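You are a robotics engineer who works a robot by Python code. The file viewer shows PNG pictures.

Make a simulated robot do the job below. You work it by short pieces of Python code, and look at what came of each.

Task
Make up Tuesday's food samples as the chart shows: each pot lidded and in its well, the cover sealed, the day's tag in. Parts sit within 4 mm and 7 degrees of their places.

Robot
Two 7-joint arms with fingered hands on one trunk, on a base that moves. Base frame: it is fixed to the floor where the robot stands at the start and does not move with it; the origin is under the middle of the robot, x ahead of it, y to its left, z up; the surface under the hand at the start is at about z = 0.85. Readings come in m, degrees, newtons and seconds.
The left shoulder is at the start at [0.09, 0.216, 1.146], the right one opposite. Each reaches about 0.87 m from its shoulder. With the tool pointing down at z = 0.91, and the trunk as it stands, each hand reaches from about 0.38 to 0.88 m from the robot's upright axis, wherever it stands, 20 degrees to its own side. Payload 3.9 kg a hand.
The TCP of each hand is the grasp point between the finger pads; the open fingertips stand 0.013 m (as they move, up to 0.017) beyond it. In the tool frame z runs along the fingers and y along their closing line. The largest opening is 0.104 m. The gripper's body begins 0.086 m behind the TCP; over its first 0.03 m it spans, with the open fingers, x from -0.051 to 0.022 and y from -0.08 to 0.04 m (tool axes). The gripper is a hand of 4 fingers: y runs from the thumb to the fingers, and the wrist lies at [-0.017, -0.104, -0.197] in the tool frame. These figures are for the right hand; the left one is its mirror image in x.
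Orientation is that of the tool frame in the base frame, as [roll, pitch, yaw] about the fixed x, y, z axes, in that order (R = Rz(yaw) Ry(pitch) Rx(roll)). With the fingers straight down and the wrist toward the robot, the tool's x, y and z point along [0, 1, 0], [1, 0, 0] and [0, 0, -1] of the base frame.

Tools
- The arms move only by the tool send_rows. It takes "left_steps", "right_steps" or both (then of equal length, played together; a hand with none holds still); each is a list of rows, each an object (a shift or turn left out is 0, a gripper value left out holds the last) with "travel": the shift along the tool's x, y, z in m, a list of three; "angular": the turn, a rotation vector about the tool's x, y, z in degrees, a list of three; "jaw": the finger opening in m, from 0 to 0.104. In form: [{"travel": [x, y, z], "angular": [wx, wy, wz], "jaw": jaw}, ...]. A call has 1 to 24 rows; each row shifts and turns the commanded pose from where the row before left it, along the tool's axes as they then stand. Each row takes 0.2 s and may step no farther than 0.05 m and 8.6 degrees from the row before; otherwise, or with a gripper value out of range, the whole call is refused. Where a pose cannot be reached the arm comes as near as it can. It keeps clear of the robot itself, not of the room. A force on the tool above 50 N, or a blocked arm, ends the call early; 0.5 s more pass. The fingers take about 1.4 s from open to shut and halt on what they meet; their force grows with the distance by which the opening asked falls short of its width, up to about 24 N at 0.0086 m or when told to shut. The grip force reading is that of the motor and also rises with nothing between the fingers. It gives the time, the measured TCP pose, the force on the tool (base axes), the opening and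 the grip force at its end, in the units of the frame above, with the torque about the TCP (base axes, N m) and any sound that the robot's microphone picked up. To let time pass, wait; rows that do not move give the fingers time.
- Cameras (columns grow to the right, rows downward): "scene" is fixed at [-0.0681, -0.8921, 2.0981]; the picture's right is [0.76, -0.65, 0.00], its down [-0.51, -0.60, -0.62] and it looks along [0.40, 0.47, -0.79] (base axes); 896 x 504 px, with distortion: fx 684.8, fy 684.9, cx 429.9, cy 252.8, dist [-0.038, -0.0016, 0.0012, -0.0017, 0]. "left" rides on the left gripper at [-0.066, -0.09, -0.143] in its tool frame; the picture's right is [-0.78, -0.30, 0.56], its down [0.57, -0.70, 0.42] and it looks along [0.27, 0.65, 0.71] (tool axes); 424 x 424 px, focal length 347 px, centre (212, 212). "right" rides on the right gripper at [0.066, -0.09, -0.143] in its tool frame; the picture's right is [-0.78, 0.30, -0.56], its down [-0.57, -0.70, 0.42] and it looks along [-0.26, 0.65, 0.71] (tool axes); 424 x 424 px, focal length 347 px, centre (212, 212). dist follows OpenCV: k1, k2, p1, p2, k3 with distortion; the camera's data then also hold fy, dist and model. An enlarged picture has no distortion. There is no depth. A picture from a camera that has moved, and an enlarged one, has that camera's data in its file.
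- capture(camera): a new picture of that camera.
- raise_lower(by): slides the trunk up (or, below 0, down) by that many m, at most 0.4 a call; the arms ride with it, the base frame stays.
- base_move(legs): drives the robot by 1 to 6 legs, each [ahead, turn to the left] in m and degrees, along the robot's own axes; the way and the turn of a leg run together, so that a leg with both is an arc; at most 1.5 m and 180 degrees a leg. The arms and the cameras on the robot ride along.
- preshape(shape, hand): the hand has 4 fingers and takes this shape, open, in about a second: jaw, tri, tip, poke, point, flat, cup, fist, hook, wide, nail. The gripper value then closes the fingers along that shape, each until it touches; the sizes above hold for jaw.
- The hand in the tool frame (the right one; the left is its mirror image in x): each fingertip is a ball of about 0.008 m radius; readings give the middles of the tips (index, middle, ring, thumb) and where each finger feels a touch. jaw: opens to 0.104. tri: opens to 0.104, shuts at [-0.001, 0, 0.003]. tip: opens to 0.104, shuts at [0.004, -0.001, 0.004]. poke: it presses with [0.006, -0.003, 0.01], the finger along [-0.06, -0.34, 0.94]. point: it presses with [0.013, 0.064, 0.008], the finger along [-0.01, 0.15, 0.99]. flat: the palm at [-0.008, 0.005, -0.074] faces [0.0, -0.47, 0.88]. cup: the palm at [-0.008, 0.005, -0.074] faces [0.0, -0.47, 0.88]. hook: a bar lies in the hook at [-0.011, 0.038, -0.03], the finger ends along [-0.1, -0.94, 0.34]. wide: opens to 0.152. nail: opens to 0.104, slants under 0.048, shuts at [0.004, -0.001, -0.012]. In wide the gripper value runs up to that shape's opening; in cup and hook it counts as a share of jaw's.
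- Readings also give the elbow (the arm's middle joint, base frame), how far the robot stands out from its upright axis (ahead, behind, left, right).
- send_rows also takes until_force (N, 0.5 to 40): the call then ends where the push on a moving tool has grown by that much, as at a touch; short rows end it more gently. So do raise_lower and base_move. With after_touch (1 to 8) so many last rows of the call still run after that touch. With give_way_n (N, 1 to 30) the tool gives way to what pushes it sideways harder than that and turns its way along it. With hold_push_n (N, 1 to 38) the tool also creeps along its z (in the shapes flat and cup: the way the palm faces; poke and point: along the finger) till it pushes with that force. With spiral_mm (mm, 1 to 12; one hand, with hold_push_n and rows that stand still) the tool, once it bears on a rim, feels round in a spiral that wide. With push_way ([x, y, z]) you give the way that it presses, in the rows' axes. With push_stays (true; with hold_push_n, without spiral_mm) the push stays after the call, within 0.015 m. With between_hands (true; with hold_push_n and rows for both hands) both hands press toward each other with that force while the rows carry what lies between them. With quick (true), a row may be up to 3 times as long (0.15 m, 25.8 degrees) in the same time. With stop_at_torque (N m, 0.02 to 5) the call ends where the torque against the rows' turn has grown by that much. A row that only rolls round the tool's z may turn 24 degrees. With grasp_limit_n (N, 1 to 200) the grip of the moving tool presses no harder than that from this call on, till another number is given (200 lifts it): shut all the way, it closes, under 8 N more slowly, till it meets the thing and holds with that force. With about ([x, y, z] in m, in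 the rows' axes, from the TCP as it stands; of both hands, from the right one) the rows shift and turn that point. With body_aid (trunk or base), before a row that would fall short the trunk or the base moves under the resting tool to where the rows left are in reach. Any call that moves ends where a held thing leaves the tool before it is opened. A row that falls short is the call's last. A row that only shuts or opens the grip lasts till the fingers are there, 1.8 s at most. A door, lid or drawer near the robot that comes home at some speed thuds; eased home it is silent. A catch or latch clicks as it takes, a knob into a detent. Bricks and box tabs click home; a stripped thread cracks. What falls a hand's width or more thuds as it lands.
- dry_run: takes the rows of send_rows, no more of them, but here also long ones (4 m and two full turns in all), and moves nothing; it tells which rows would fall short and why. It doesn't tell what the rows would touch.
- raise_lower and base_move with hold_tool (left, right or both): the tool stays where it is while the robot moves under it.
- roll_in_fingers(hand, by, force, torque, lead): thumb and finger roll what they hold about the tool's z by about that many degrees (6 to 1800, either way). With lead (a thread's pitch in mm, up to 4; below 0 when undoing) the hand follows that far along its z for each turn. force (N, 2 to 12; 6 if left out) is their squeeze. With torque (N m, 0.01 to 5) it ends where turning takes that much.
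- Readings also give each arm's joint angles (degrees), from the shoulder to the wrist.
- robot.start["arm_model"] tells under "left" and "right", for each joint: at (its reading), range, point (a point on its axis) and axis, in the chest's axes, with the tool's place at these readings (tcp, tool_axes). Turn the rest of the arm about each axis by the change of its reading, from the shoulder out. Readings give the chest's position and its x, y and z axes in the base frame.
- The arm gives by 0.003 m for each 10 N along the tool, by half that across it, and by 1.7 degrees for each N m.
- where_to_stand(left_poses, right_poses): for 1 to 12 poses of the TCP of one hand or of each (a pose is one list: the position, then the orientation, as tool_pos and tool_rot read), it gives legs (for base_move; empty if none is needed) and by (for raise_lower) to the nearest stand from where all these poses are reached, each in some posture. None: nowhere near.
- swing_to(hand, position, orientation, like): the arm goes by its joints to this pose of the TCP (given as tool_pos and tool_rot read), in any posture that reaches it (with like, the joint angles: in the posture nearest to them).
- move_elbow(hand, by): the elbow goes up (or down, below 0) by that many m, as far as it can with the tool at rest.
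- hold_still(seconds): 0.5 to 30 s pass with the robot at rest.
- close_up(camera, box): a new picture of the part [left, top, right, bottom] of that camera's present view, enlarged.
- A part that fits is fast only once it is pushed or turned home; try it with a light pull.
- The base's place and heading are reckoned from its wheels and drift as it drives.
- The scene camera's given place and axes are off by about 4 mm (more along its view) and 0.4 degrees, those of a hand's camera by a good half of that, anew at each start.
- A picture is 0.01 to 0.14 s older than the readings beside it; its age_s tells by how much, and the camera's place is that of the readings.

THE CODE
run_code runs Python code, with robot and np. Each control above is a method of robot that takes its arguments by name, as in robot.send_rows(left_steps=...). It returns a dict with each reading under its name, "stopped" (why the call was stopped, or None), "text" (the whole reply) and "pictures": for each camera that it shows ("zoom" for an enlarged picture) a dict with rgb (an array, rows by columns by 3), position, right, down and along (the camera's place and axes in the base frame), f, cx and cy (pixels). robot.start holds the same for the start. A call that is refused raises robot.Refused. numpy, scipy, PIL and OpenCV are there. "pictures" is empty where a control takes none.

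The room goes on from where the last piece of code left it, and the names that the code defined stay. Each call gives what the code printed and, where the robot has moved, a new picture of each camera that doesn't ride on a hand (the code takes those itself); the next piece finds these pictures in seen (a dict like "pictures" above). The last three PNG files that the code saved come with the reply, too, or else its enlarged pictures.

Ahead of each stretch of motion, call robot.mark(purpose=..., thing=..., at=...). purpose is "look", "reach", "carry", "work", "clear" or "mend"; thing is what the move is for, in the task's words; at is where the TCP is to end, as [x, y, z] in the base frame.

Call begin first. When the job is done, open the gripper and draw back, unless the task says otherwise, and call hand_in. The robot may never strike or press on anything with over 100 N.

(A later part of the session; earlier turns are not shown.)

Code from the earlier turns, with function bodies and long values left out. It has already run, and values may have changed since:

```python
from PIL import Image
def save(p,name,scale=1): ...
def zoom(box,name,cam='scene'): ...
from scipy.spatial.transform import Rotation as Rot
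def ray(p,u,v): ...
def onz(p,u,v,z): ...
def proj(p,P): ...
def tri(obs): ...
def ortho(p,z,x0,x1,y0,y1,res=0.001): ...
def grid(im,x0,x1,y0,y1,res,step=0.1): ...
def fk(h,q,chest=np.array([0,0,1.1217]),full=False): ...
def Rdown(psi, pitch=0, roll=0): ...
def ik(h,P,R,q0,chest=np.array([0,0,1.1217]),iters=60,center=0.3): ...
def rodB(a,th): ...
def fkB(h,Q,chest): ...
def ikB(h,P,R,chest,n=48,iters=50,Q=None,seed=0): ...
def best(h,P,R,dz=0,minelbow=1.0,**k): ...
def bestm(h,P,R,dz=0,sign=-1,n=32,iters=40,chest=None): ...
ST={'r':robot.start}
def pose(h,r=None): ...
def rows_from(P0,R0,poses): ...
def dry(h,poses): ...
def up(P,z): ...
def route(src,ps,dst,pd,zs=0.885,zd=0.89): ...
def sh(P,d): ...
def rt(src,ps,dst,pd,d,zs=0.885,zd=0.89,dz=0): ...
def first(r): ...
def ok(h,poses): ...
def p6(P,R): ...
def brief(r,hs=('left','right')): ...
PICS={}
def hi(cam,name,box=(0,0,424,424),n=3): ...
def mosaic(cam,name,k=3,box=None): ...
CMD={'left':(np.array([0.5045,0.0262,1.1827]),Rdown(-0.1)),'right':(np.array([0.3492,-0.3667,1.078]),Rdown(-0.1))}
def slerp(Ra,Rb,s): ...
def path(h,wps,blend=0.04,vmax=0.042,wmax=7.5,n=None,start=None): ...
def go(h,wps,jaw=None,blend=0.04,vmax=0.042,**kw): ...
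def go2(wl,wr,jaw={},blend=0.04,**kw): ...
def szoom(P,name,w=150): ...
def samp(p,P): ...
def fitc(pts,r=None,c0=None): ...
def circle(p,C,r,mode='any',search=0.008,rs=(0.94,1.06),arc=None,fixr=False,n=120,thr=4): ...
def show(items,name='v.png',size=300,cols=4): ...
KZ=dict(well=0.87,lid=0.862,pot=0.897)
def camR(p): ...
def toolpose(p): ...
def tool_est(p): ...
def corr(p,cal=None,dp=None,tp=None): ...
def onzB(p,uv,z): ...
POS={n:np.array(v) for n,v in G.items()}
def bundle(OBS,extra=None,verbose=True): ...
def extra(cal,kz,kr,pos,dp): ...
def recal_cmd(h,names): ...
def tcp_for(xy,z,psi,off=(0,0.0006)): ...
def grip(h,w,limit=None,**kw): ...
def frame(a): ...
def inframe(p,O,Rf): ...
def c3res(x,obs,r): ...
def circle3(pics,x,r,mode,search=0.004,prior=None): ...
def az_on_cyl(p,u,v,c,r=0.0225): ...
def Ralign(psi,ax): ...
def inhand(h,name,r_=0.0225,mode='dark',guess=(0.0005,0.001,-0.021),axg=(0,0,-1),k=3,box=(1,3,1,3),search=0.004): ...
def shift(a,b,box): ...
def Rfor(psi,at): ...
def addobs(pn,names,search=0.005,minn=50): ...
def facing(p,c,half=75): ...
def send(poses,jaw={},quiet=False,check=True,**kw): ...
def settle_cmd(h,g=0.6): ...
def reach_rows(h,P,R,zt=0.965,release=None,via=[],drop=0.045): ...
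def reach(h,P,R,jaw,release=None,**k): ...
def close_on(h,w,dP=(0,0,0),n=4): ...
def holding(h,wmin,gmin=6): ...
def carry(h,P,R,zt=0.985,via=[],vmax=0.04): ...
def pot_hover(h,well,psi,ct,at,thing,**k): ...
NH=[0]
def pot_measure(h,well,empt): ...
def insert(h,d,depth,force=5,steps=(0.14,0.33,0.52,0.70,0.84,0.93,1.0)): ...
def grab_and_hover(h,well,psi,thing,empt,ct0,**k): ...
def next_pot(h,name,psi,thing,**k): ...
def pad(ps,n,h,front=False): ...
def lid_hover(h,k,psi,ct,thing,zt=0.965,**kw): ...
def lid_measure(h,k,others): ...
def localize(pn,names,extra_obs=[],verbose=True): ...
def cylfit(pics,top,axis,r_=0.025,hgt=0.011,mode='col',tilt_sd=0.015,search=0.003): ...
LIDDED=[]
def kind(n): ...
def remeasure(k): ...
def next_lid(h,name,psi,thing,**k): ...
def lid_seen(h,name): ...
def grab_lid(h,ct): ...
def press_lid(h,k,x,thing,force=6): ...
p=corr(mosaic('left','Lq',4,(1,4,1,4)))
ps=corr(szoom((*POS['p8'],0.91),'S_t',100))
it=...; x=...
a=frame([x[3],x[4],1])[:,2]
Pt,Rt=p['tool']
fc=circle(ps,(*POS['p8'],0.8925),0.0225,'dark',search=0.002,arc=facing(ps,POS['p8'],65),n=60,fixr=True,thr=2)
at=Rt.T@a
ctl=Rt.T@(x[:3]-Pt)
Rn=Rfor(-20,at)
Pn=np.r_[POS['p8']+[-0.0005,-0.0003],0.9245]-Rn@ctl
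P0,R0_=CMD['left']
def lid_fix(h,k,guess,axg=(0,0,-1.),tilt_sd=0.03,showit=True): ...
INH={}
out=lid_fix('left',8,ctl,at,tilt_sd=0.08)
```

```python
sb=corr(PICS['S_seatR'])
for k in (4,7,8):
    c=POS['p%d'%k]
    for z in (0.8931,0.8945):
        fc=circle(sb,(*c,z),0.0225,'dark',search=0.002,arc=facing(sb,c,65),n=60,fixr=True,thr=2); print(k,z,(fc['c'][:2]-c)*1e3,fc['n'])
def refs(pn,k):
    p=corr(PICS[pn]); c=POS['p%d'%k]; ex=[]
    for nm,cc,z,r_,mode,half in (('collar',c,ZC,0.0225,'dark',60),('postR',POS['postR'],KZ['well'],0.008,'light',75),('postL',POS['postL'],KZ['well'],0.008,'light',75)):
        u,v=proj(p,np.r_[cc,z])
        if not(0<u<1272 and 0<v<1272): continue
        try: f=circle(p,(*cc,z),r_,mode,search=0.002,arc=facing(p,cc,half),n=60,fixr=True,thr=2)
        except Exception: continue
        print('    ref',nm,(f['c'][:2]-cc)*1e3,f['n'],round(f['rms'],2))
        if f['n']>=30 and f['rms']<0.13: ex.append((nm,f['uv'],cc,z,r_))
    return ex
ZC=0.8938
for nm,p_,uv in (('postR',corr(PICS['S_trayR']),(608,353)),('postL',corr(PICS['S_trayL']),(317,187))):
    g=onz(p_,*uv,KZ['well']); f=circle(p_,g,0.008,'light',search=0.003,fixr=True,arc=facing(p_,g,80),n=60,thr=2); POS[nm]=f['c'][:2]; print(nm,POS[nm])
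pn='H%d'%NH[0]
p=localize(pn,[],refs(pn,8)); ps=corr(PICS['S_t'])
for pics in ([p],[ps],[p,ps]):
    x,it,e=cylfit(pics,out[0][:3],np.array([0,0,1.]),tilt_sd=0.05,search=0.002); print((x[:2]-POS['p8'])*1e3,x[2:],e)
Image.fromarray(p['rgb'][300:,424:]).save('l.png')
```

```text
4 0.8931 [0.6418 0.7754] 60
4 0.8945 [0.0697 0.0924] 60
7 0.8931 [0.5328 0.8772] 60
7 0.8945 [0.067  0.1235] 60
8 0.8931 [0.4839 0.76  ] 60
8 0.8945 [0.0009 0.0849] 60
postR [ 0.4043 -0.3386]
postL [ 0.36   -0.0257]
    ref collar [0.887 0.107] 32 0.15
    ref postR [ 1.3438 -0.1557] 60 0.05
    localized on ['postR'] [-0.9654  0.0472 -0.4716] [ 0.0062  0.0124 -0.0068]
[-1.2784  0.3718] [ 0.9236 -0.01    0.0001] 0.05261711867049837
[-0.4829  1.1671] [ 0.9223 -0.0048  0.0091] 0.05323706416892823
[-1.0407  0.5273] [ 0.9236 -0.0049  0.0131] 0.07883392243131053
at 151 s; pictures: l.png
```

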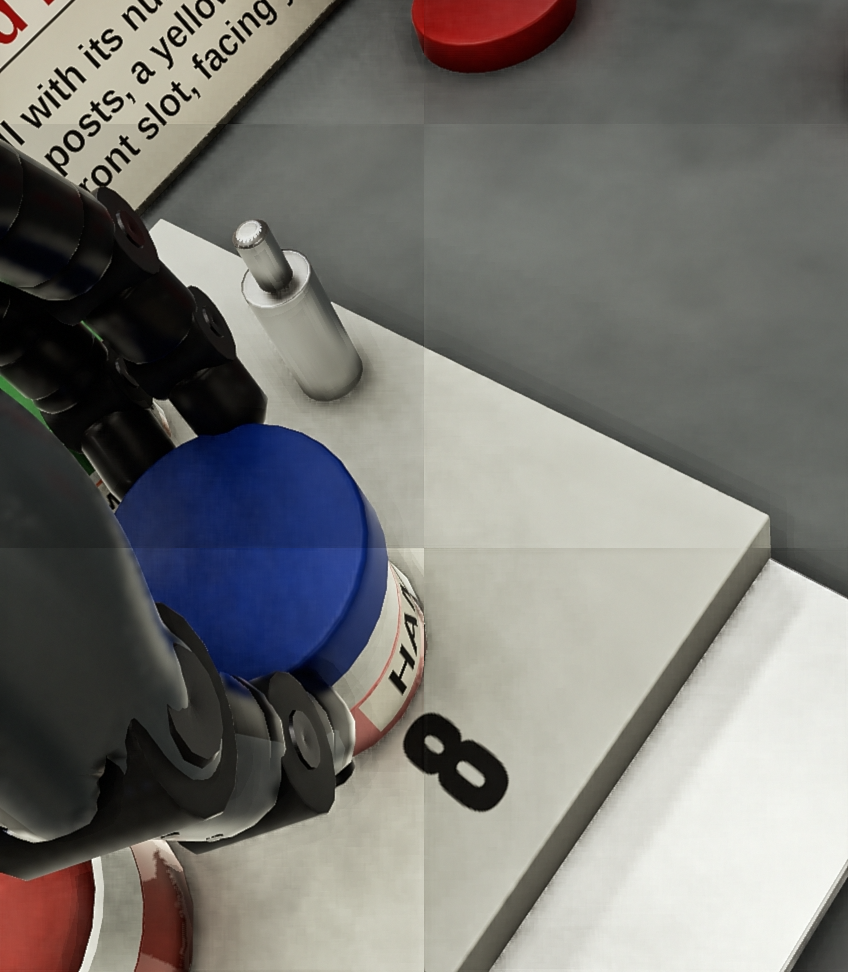

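```python
ZC=0.8946
def lid_fix(h,k,guess=None,axg=None,tilt_sd=0.04,showit=True):
    if guess is None: guess,axg=INH[h]
    if axg is None: axg=(0,0,-1.)
    NH[0]+=1; pn='H%d'%NH[0]; c=POS['p%d'%k]
    mosaic(h,pn,3,(0,3,1,3) if h=='left' else (0,3,0,2))
    ps=corr(szoom((*c,0.92),'S_t')); ex=[]
    try:
        fc=circle(ps,(*c,ZC),0.0225,'dark',search=0.0015,arc=facing(ps,c,65),n=60,fixr=True,thr=2); print('    collar (scene)',(fc['c'][:2]-c)*1e3,fc['n'],round(fc['rms'],2))
        if fc['n']>=50 and fc['rms']<0.12: POS['p%d'%k]=c=fc['c'][:2]; ex=[(ps,fc,'collar')]
    except Exception: pass
    p=localize(pn,['p%d'%j for j in range(1,9) if j!=k and j not in LIDDED]+['l%d'%j for j in LIDDED],refs(pn,k)); Pt,Rt=p['tool']
    top=Pt+Rt@np.array(guess); a=Rt@np.array(axg); out=[]
    for pics in ([p],[p,ps]):
        x,it,e=cylfit(pics,top,a,tilt_sd=tilt_sd,search=0.002); ax_=frame([x[3],x[4],1])[:,2]
        print('    top-pot mm',(x[:2]-c)*1e3,'mouth',(x[:2]-0.012*ax_[:2]-c)*1e3,'top z %.4f'%x[2],'tilt',x[3:],'med %.2f'%e,'in tool',Rt.T@(x[:3]-Pt)*1e3); out.append(x)
    INH[h]=(Rt.T@(x[:3]-Pt),Rt.T@ax_)
    if showit: show(it+ex,cols=5,size=260); save(ps,'s.png')
    return out
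INH['left']=(np.array([-0.0005,-0.001,-0.0005]),at)
P0,R0_=CMD['left']; d=np.array([0.0005,-0.0003,0])
robot.mark(purpose='work',thing='press the blue lid onto the ham pot',at=[float(P0[0]),float(P0[1]),0.911])
r=send({'left':[(P0+d+[0,0,-z],R0_) for z in (0.001,0.0025,0.004,0.0055,0.007)]},until_force=2.5)
out=lid_fix('left',8)
```

```text
t 152.7 stopped None {}
  left [0.3573, -0.2919, 0.9163] [176.8, 12.1, 69.7] F [-0.2, 0.0, 1.5] T [0.04, 0.0, 0.0] w 0.0428 g 7.4 q [101.8, 9.6, -83.0, 77.1, -116.6, 58.3, -95.6]
    collar (scene) [-0.485   0.2179] 59 0.11
    ref collar [-1.8587 -0.1121] 28 0.16
    ref postR [ 0.1826 -0.4126] 60 0.05
    localized on ['postR'] [-0.0807  0.3527 -0.1175] [0.0052 0.0028 0.0033]
    top-pot mm [-0.2544 -1.1788] mouth [ 0.1898 -0.185 ] top z 0.9175 tilt [-0.0372 -0.0832] med 0.06 in tool [-0.8913 -0.8191 -0.395 ]
    top-pot mm [-0.1279 -0.9848] mouth [ 0.3016 -0.2605] top z 0.9174 tilt [-0.0359 -0.0605] med 0.07 in tool [-0.6419 -0.7723 -0.3054]
at 153 s; pictures: scene, v.png, s.png
```

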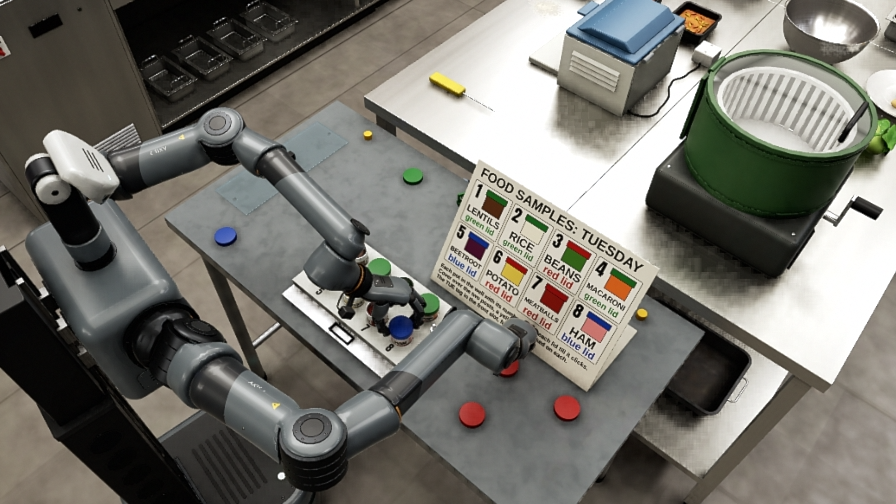

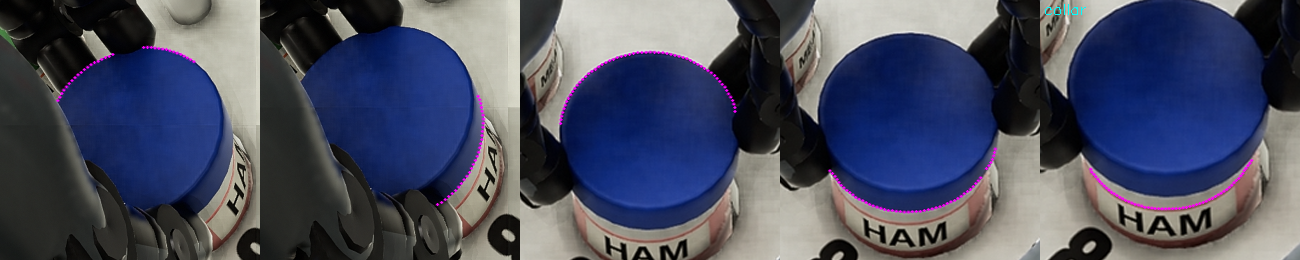

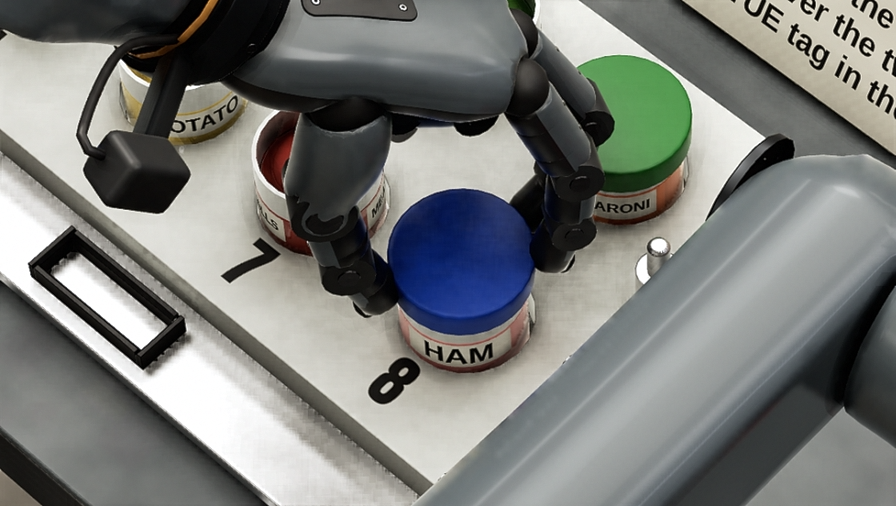

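```python
P0,R0_=CMD['left']; u=np.array([0.045,0.089,0]); u/=np.linalg.norm(u)
Rl=Rot.from_rotvec(np.cross([0,0,1],u)*np.radians(3.5)).as_matrix()@R0_
r=send({'left':[(P0+0.0012*u,slerp(R0_,Rl,0.4)),(P0+0.002*u+[0,0,-0.0007],Rl),(P0+0.002*u+[0,0,-0.002],Rl)]+[(P0+0.0012*u+[0,0,-z],Rl) for z in (0.004,0.006,0.008,0.0095)]},until_force=6)
out=lid_fix('left',8,INH['left'][0]+[0,0,-0.001],INH['left'][1])
```

```text
t 154.4 stopped None {'heard': 'snap'}
  left [0.3584, -0.2893, 0.9095] [177.1, 16.0, 69.9] F [0.0, 0.0, 6.3] T [-0.01, -0.01, -0.02] w 0.0429 g 7.5 q [99.5, 11.4, -83.2, 78.9, -118.0, 55.0, -93.4]
   SOUND heard snap
    collar (scene) [-0.9921 -1.221 ] 31 0.17
    ref collar [-1.9958 -0.5171] 23 0.18
    ref postR [0.1066 0.6022] 56 0.06
    localized on ['postR'] [-0.1151 -0.5467  0.0402] [-0.0043  0.0007 -0.0076]
    top-pot mm [0.4184 0.7063] mouth [0.5646 0.8032] top z 0.9109 tilt [-0.0122 -0.0081] med 0.08 in tool [-0.9756 -0.9755 -1.1246]
    top-pot mm [0.5509 0.9235] mouth [0.6343 0.8124] top z 0.9109 tilt [-0.007   0.0093] med 0.08 in tool [-0.7448 -0.9208 -1.2222]
at 154 s; pictures: scene, v.png, s.png
```

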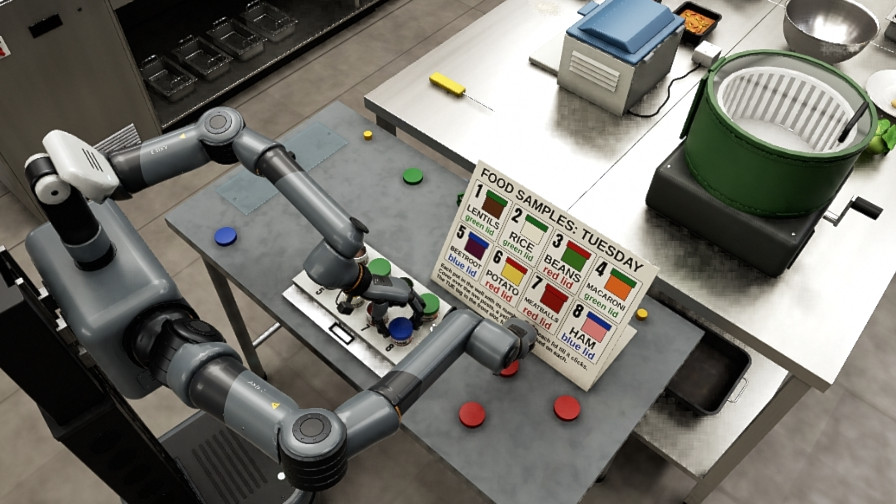

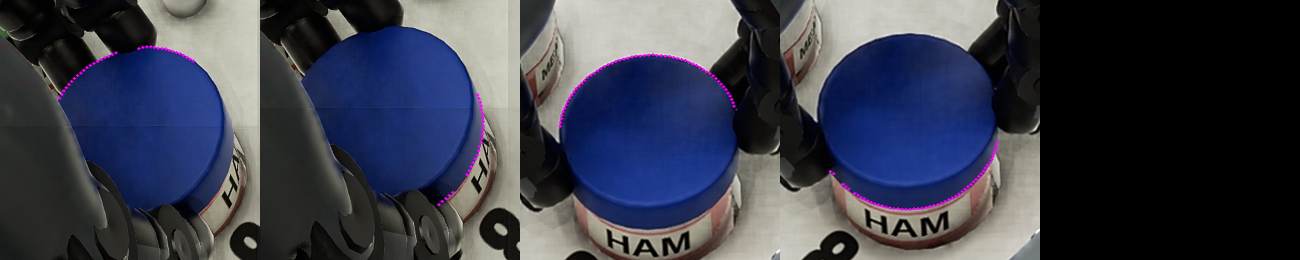

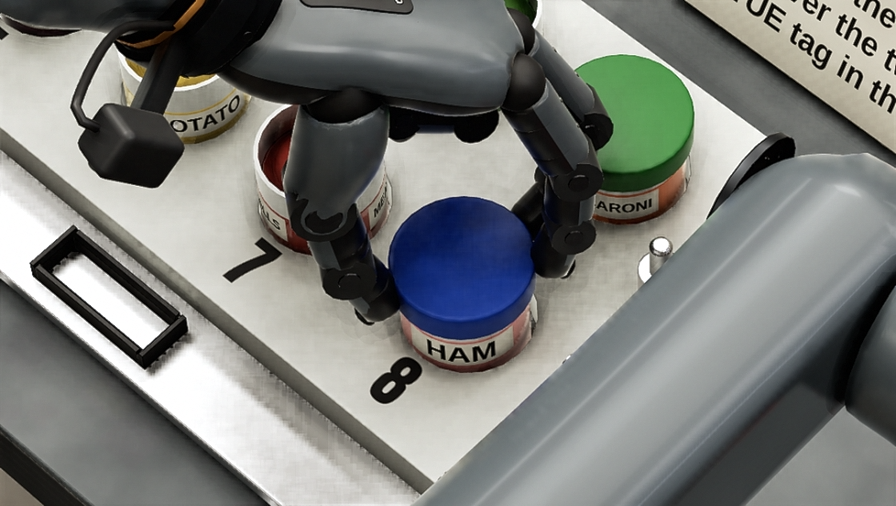

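```python
ct=next_lid('left','g1',5,'green lid',release=0.057,zt=0.955)
remeasure(8)
assert np.abs(ct[:2]).max()<0.004
assert grab_lid('left',ct)
r=lid_hover('left',1,38,(0.0010,-0.0005,0.0022),'green lid to the lentils pot',zt=0.952)
out=lid_fix('left',1,(0.001,0,0.002))
```

```text
t 160.3 stopped None {}
  left [0.6763, 0.0652, 0.8677] [179.7, -0.1, 94.9] F [0.1, -0.2, -0.1] T [0.01, 0.01, -0.01] w 0.0625 g 0.1 q [86.2, 27.5, -85.5, 37.4, -103.6, 51.0, -139.2]
   measured-cmd mm [-0.2804  1.2183  0.2   ]
    lid in tool mm [-0.1134  0.7225  6.5581] 25.04 88
    lidded 8 - well mm [-0.8753  0.8744] 24.97 120
t 161.7 stopped stopped in row 4 (left hand): the force on the tool changed by as much as was asked; the commanded pose now lies on the row's line, as far along as the tool got {}
  left [0.6754, 0.0649, 0.8616] [179.8, -0.1, 94.9] F [-0.6, 0.4, 1.2] T [-0.01, 0.0, 0.03] w 0.0569 g 0.0 q [85.8, 26.7, -85.5, 36.3, -103.5, 50.6, -139.6]
t 163.4 stopped None {}
  left [0.6755, 0.065, 0.862] [179.7, -0.1, 94.9] F [0.7, 0.1, 1.5] T [-0.01, -0.02, -0.02] w 0.0421 g 6.2 q [85.8, 26.8, -85.5, 36.4, -103.6, 50.5, -139.5]
   tips [[-0.0089, 0.0292, 0.0037], [0.011, 0.0287, 0.0035], [0.0299, -0.0071, -0.0602], [0.0013, -0.0323, 0.0026]] touch [[-0.0081, 0.0229, 0.0041], [0.0092, 0.0228, 0.0035], None, [0.002, -0.0267, 0.0036]]
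t 166.7 stopped None {}
  left [0.4076, -0.0723, 0.9282] [179.9, 0.2, 128.1] F [0.1, 0.5, -0.1] T [-0.04, 0.0, 0.0] w 0.0427 g 6.9 q [104.9, 24.9, -88.9, 85.4, -104.8, 94.9, -61.3]
   measured-cmd mm [-0.2042  0.4143 -1.5   ]
    collar (scene) [-0.0761 -0.0089] 55 0.09
    ref collar [-0.1031 -0.0318] 53 0.07
    ref postL [-0.3734 -0.0326] 26 0.14
    localized on ['collar', 'l2'] [0.1886 0.0393 0.2709] [-0.0471 -0.0083  0.0585]
    top-pot mm [-0.0112 -1.1596] mouth [ 0.014  -1.1159] top z 0.9274 tilt [-0.0021 -0.0036] med 0.06 in tool [ 0.6312 -0.9463  1.8478]
    top-pot mm [ 0.2819 -0.5301] mouth [ 0.4609 -0.3002] top z 0.9262 tilt [-0.0149 -0.0192] med 0.06 in tool [ 0.9481 -0.3269  3.0477]
at 167 s; pictures: scene, v.png, s.png
```

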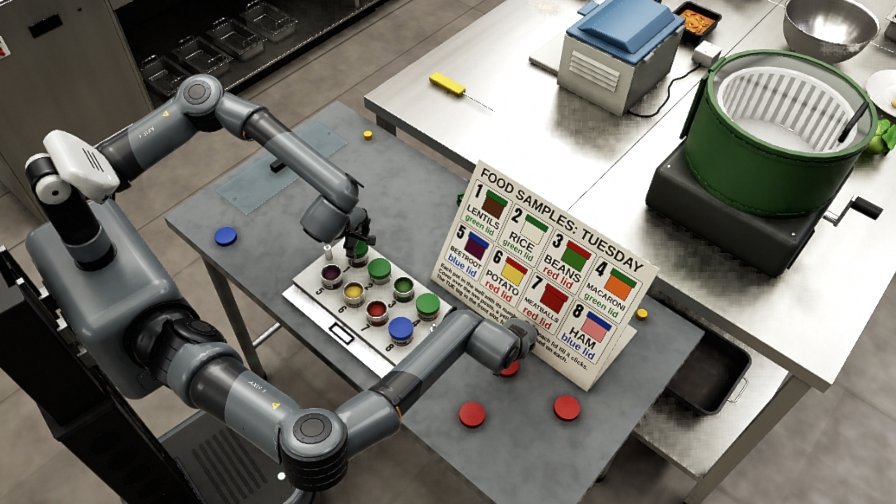

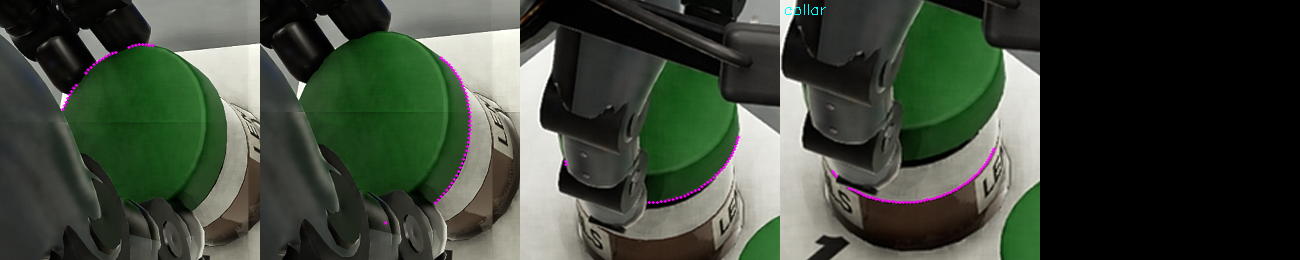

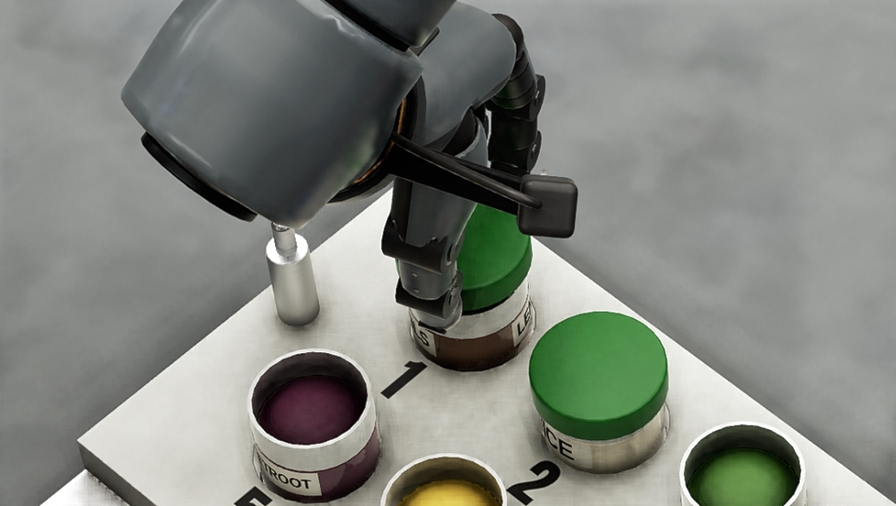

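```python
def mouth(k,out):
    x=0.5*(out[0]+out[1]); a=frame([x[3],x[4],1])[:,2]
    return x[:2]-0.008*a[:2]-POS['p%d'%k],x[2],x[3:]
def to_rim(h,k,out):
    m,z,t=mouth(k,out); P0,R0=CMD[h]; d=np.r_[-m,0]; dz=z-0.9218
    r=send({h:[(P0+d*0.8+[0,0,-dz*0.55],R0),(P0+d+[0,0,-dz*0.9],R0),(P0+d+[0,0,-dz],R0)]}); return lid_fix(h,k)
def press(h,k,out,thing,force=6):
    m,z,t=mouth(k,out); P0,R0=CMD[h]; d=np.r_[-0.8*m,0]; g=z-0.9205
    robot.mark(purpose='work',thing=thing,at=[float(P0[0]+d[0]),float(P0[1]+d[1]),float(P0[2]-(z-0.9115))])
    r=send({h:[(P0+d+[0,0,-v],R0) for v in (0.0003,g+0.001,g+0.003,g+0.0055,g+0.008,g+0.0105,g+0.0125,g+0.014)]},until_force=force)
    return r.get('heard')
out=to_rim('left',1,out); m,z,t=mouth(1,out); print(m*1e3,z,t)
if np.linalg.norm(m)<0.001:
    snap=press('left',1,out,'press the green lid onto the lentils pot')
    out=lid_fix('left',1,INH['left'][0]+[0,0,-0.002],INH['left'][1])
```

```text
t 167.8 stopped None {}
  left [0.4083, -0.0707, 0.9233] [179.9, 0.2, 128.1] F [0.7, 0.5, -0.7] T [-0.01, 0.01, 0.01] w 0.0437 g 7.4 q [104.5, 24.9, -89.2, 85.7, -105.2, 94.5, -61.0]
    collar (scene) [-0.1044  0.0381] 45 0.07
    ref collar [0.3677 0.2068] 53 0.08
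    ref postL [ 1.9339 -2.7518] 20 0.18
    localized on ['collar', 'l2'] [-0.2904 -0.2168  0.2584] [-0.0432 -0.0067  0.0359]
    top-pot mm [0.0569 1.1876] mouth [0.1179 1.5122] top z 0.9208 tilt [-0.0051 -0.0271] med 0.05 in tool [ 0.9543 -0.3253  3.3377]
    top-pot mm [-0.2107  0.6973] mouth [-0.2281  0.8625] top z 0.9217 tilt [ 0.0015 -0.0138] med 0.05 in tool [ 0.7306 -0.839   2.3857]
[-0.0623  1.1057] 0.9212438080941235 [-0.0018 -0.0204]
at 168 s; pictures: scene, v.png, s.png
```

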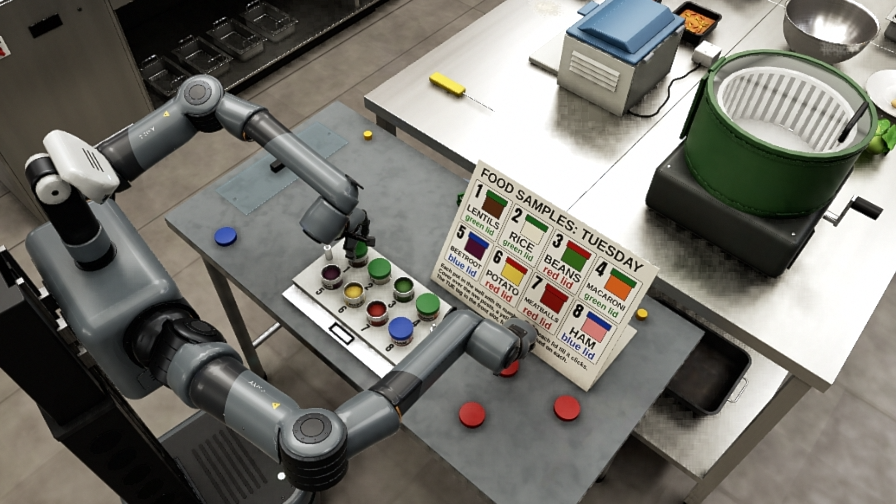

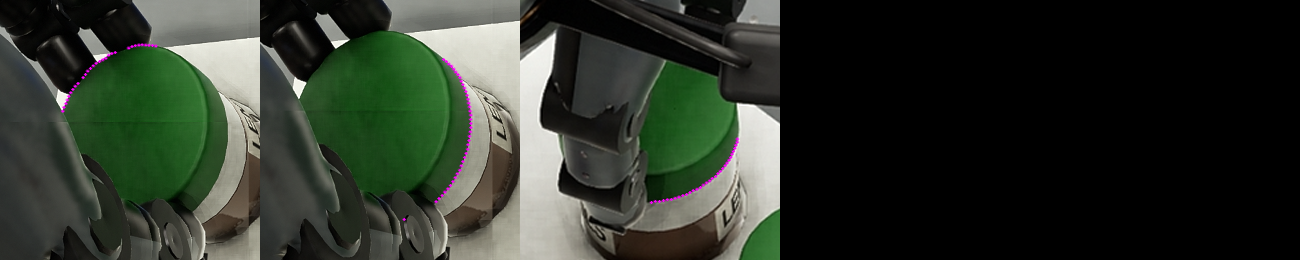

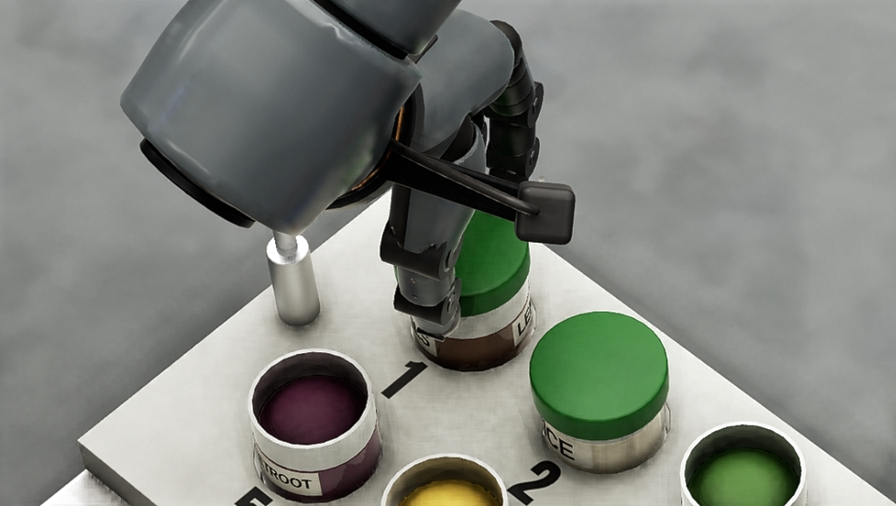

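```python
def press(h,k,out,thing,force=6,gain=0.65):
    m,z,t=mouth(k,out); P0,R0=CMD[h]; d=np.r_[-gain*m,0]; g=z-0.9205
    robot.mark(purpose='work',thing=thing,at=[float(P0[0]+d[0]),float(P0[1]+d[1]),float(P0[2]-(z-0.9115))])
    r=send({h:[(P0+d+[0,0,-v],R0) for v in (0.0003,g+0.001,g+0.003,g+0.0055,g+0.008,g+0.0105,g+0.0125,g+0.014)]},until_force=force)
    return r.get('heard')
snap=press('left',1,out,'press the green lid onto the lentils pot')
out=lid_fix('left',1,INH['left'][0]+[0,0,-0.002],INH['left'][1])
```

```text
t 169.7 stopped stopped in row 7 (left hand): the force on the tool changed by as much as was asked; the commanded pose now lies on the row's line, as far along as the tool got {}
  left [0.4078, -0.0743, 0.917] [179.9, 0.2, 128.1] F [0.1, 0.6, -0.1] T [0.01, 0.01, 0.03] w 0.0425 g 8.5 q [104.1, 24.1, -89.7, 85.1, -105.6, 94.1, -60.6]
    collar (scene) [ 0.351  -0.3078] 37 0.07
    ref collar [ 0.4706 -1.1681] 45 0.07
    ref postL [-1.0641 -1.6041] 26 0.13
    localized on ['collar', 'l2'] [-0.0168  1.0251  0.2063] [-0.0103  0.005   0.0865]
    top-pot mm [ 0.5879 -2.1386] mouth [ 0.7005 -0.5437] top z 0.9174 tilt [-0.0095 -0.1341] med 0.04 in tool [ 0.0509 -0.9977  0.2666]
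    top-pot mm [ 0.8192 -1.9054] mouth [ 0.8856 -0.1263] top z 0.9168 tilt [-0.0056 -0.1499] med 0.07 in tool [ 0.0922 -0.6721  0.8534]
at 170 s; pictures: scene, v.png, s.png
```

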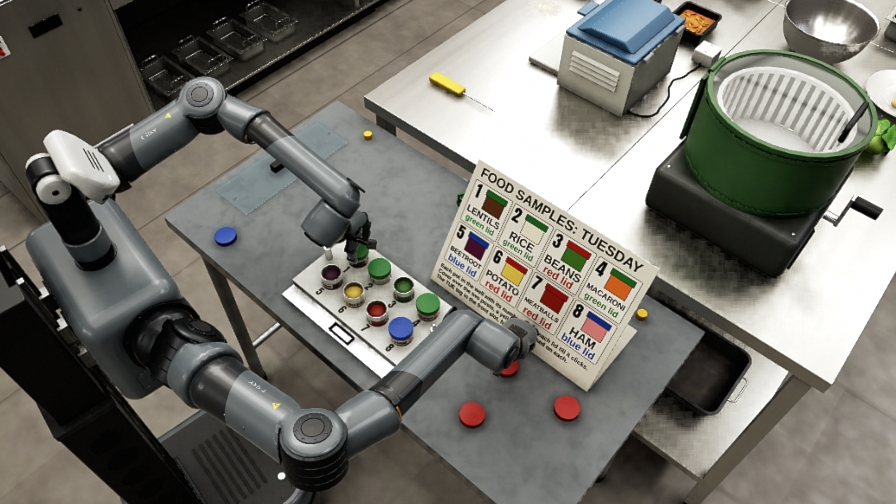

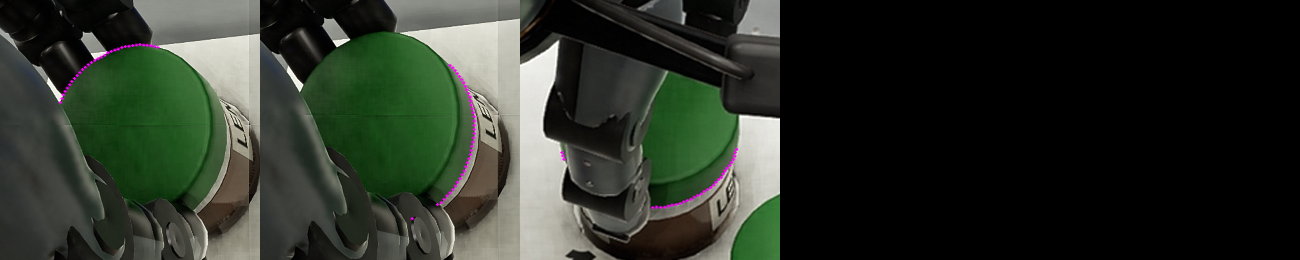

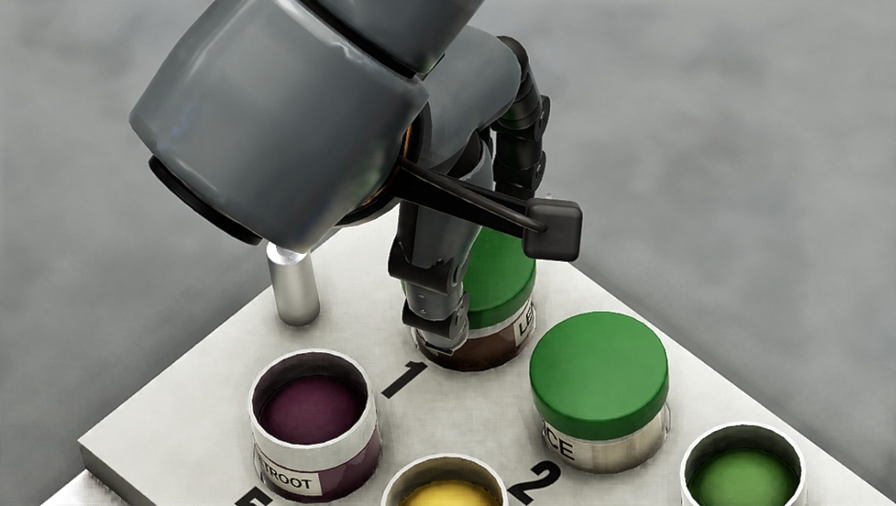

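```python
def uncock(h,k,out,thing):
    x=0.5*(out[0]+out[1]); t=x[3:]; ang=np.arctan(np.linalg.norm(t)); u=np.r_[-t/np.linalg.norm(t),0]; d=np.r_[POS['p%d'%k]-x[:2],0]
    P0,R0=CMD[h]; Rl=Rot.from_rotvec(np.cross([0,0,1],u)*ang*0.8).as_matrix()@R0; g=x[2]-0.9115
    robot.mark(purpose='mend',thing=thing,at=[float(P0[0]+d[0]),float(P0[1]+d[1]),float(P0[2]-g)])
    ps=[(P0+0.6*d+0.0005*u+[0,0,0.0003],slerp(R0,Rl,0.35)),(P0+d+0.001*u+[0,0,-0.0003],slerp(R0,Rl,0.75)),(P0+d+0.001*u+[0,0,-0.0018],Rl)]+[(P0+d+0.0004*u+[0,0,-z],Rl) for z in (0.004,g,g+0.002,g+0.004)]
    return send({h:ps},until_force=6).get('heard')
snap=uncock('left',1,out,'green lid cocked on the lentils pot')
out=lid_fix('left',1,INH['left'][0]+[0,0,-0.001],INH['left'][1])
```

```text
t 171.6 stopped None {'heard': 'snap'}
  left [0.4064, -0.072, 0.9096] [-176.0, 5.1, 128.3] F [-0.9, 0.6, 4.8] T [-0.01, -0.05, 0.03] w 0.0436 g 9.0 q [101.6, 28.8, -88.6, 89.9, -106.6, 89.1, -57.6]
   SOUND heard snap
    collar (scene) [-0.5937  0.4284] 32 0.06
    ref collar [ 1.4642 -1.7379] 20 0.15
    ref postL [-0.3977 -1.4129] 26 0.19
    localized on ['l2'] [1.2134 1.2699 0.6378] [-0.0085 -0.0028  0.0135]
    top-pot mm [-0.1648  0.6579] mouth [-0.1057  0.8536] top z 0.9117 tilt [-0.0049 -0.0163] med 0.04 in tool [ 0.0478 -1.0512 -0.6584]
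    top-pot mm [-0.0569  0.843 ] mouth [-0.0038  1.1252] top z 0.9111 tilt [-0.0044 -0.0235] med 0.08 in tool [ 0.1721 -0.8166 -0.163 ]
at 172 s; pictures: scene, v.png, s.png
```

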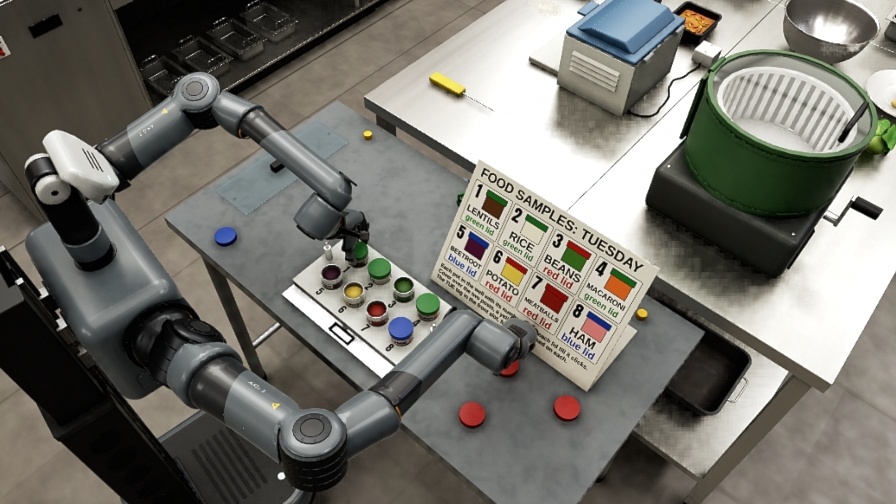

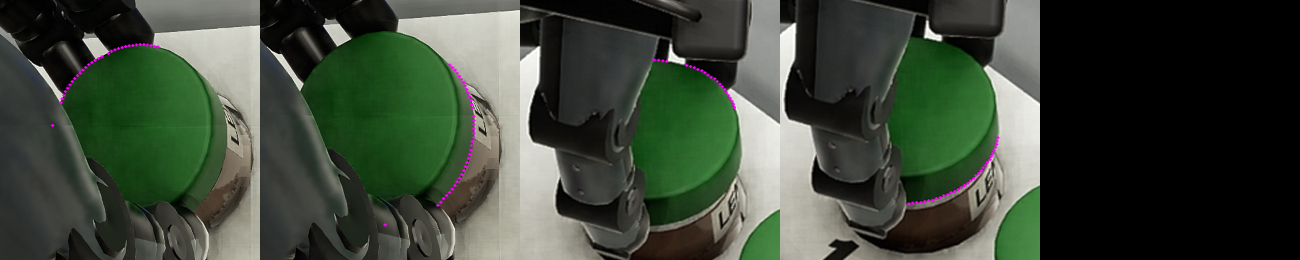

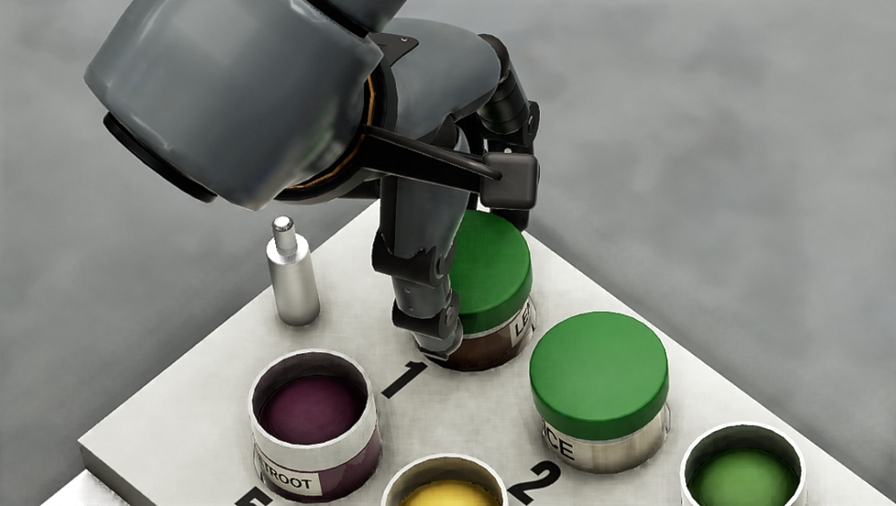

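```python
for psi in (50,65,80):
    P,R=tcp_for(POS['b1'],0.86,psi); print(psi,ok('left',[(np.r_[CMD['left'][0][:2],0.975],CMD['left'][1]),(P+[0,0,0.1],R),(P,R),(P+[0,0,0.1],R),(np.r_[POS['p5'],0.96],Rdown(-15)),(np.r_[POS['p5'],0.91],Rdown(-15))]))
```

```text
50 0.044/2.0
65 ok
80 ok
at 172 s; pictures: scene
```

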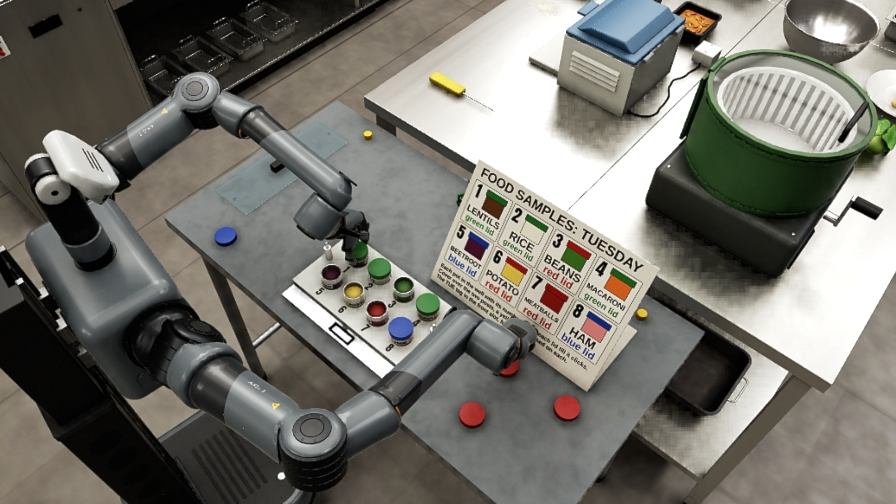

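```python
ct=next_lid('left','b1',75,'blue lid',release=0.057,zt=0.975)
remeasure(1)
assert np.abs(ct[:2]).max()<0.004
assert grab_lid('left',ct)
r=lid_hover('left',5,-15,(0.0010,-0.0005,0.0022),'blue lid to the beetroot pot',zt=0.965)
out=lid_fix('left',5,(0.001,0,0.002))
```

```text
t 176.8 stopped None {}
  left [0.2157, 0.1964, 0.8668] [179.8, 0.3, 165.2] F [-1.0, 0.4, -0.4] T [-0.02, -0.02, 0.03] w 0.0626 g 0.1 q [99.5, 65.8, -106.0, 139.1, -101.9, 98.3, -13.2]
   measured-cmd mm [-1.4956 -0.6411 -0.7   ]
    lid in tool mm [0.497  1.0174 5.2558] 25.09 73
    lidded 1 - well mm [-0.3008  1.1568] 24.99 117
t 178.0 stopped stopped in row 4 (left hand): the force on the tool changed by as much as was asked; the commanded pose now lies on the row's line, as far along as the tool got {}
  left [0.2167, 0.1977, 0.8623] [179.9, 0.3, 165.2] F [0.1, 0.7, 0.0] T [0.04, 0.0, 0.01] w 0.057 g 0.1 q [99.0, 65.7, -106.3, 138.8, -102.5, 98.0, -13.2]
t 179.3 stopped None {}
  left [0.2164, 0.1978, 0.8624] [-179.9, 0.6, 165.3] F [1.0, 1.2, 4.2] T [-0.05, 0.02, 0.0] w 0.0426 g 11.2 q [99.0, 65.8, -106.3, 138.9, -102.6, 97.9, -13.2]
   tips [[-0.0095, 0.0283, 0.0043], [0.0103, 0.028, 0.0038], [0.03, -0.0066, -0.057], [0.0, -0.0317, 0.0025]] touch [[-0.008, 0.0235, 0.0035], [0.0105, 0.0234, 0.0044], None, [0.0001, -0.0257, 0.0056]]
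t 183.5 stopped None {}
  left [0.3302, -0.0858, 0.9302] [179.9, 0.0, 75.1] F [0.0, 0.4, -0.7] T [0.03, -0.02, 0.01] w 0.0426 g 6.0 q [106.9, 40.9, -89.1, 114.1, -111.9, 68.3, -91.0]
   measured-cmd mm [ 1.4193 -0.2715  0.5   ]
    collar (scene) [ 0.0082 -0.1136] 60 0.08
    ref collar [ 0.541  -0.2472] 52 0.07
    ref postL [-1.0093 -3.0099] 14 0.14
    localized on ['collar', 'p3', 'p6', 'p7', 'l2'] [-0.4848  0.4299 -0.3848] [-0.0628  0.0106  0.0077]
    top-pot mm [-1.4325 -0.5841] mouth [-1.1387 -0.6185] top z 0.9286 tilt [-0.0245  0.0029] med 0.05 in tool [ 0.719  -1.5787  1.7879]
    top-pot mm [-1.0568 -0.654 ] mouth [-0.757  -0.5119] top z 0.9281 tilt [-0.025  -0.0118] med 0.08 in tool [ 0.7483 -1.1983  2.2917]
at 184 s; pictures: scene, v.png, s.png
```

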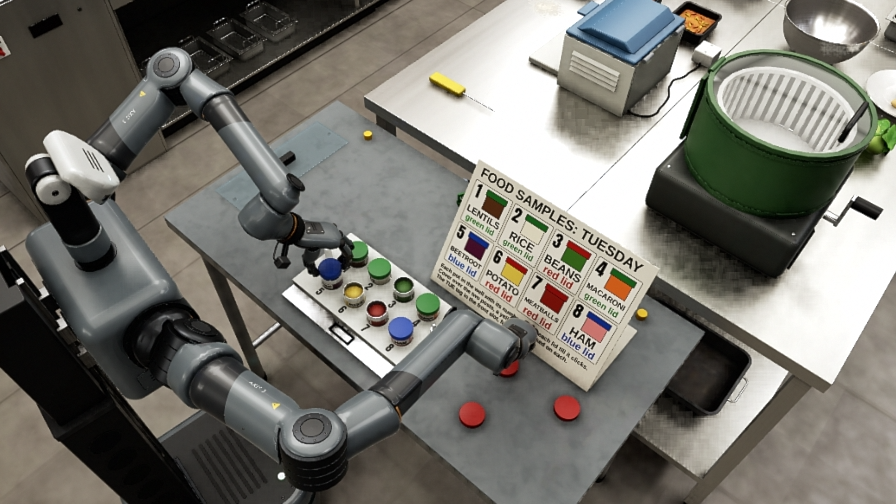

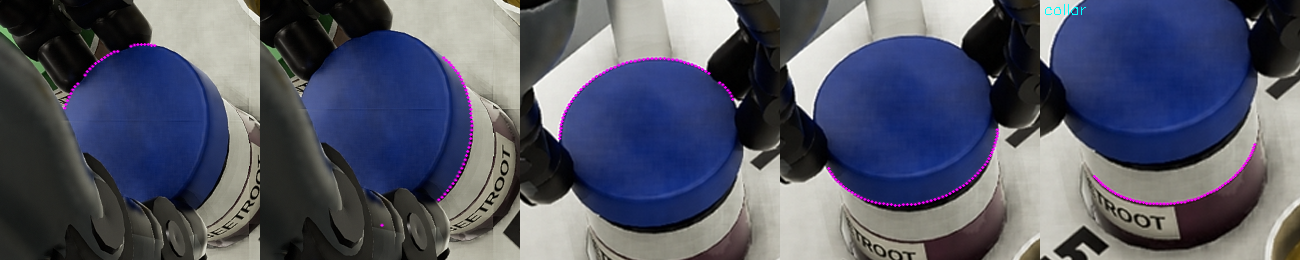

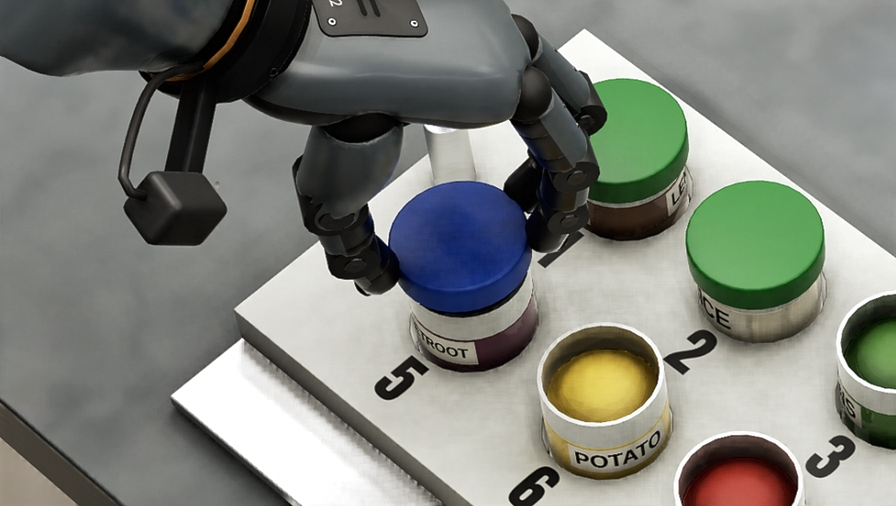

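```python
def rot_to(a0,a):
    v=np.cross(a0,a); s=np.linalg.norm(v); return Rot.from_rotvec(v/s*np.arcsin(s)).as_matrix() if s>1e-9 else np.eye(3)
def hook_press(h,k,out,thing,force=7):
    x=0.5*(out[0]+out[1]); a0=frame([x[3]*0.7,x[4]*0.7,1])[:,2]; M0=x[:3]-0.012*a0; P0,R0=CMD[h]
    u=R0[:,0]*(1 if h=='left' else -1); u[2]=0; u/=np.linalg.norm(u); c=np.r_[POS['p%d'%k],KZ['seat']]; ps=[]
    for du,dz,t in ((-1.5,4.5,3.5),(-1.5,1.8,6),(-1.5,0.2,6),(0,-0.2,5.5),(1.2,-1.2,3.5),(1.2,-3,1),(0.5,-6,0),(0.3,-9,0),(0.3,-11.5,0),(0.3,-13.5,0)):
        a=np.array([0,0,np.cos(np.radians(t))])-u*np.sin(np.radians(t)); Q=rot_to(a0,a)
        ps.append((c+u*du*1e-3+[0,0,dz*1e-3]+Q@(P0-M0),Q@R0))
    robot.mark(purpose='work',thing=thing,at=[float(v) for v in ps[7][0]])
    return send({h:ps},until_force=force).get('heard')
snap=hook_press('left',5,out,'press the blue lid onto the beetroot pot')
out=lid_fix('left',5,INH['left'][0]+[0,0,-0.002],INH['left'][1])
```

```text
t 186.0 stopped None {'heard': 'snap'}
  left [0.3296, -0.0859, 0.9123] [-179.5, 0.2, 75.0] F [-0.5, 0.9, 5.4] T [0.03, 0.05, 0.02] w 0.043 g 7.2 q [105.3, 39.9, -90.4, 113.5, -113.8, 67.2, -90.3]
   SOUND heard snap
    collar (scene) [0.1569 0.1139] 51 0.07
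    ref collar [-2.6565 -1.4354] 34 0.14
    ref postL [-1.7474  3.7036] 17 0.14
    localized on ['p3', 'p6', 'p7', 'l2'] [ 0.061   0.334  -0.4742] [-0.08   -0.0097  0.077 ]
    top-pot mm [0.1029 0.0352] mouth [0.2778 0.1598] top z 0.9113 tilt [-0.0146 -0.0104] med 0.05 in tool [ 1.0481 -0.8438  0.9747]
    top-pot mm [-0.0287  0.0542] mouth [0.0862 0.1406] top z 0.9116 tilt [-0.0096 -0.0072] med 0.07 in tool [ 1.0313 -0.9785  0.6762]
at 186 s; pictures: scene, v.png, s.png
```

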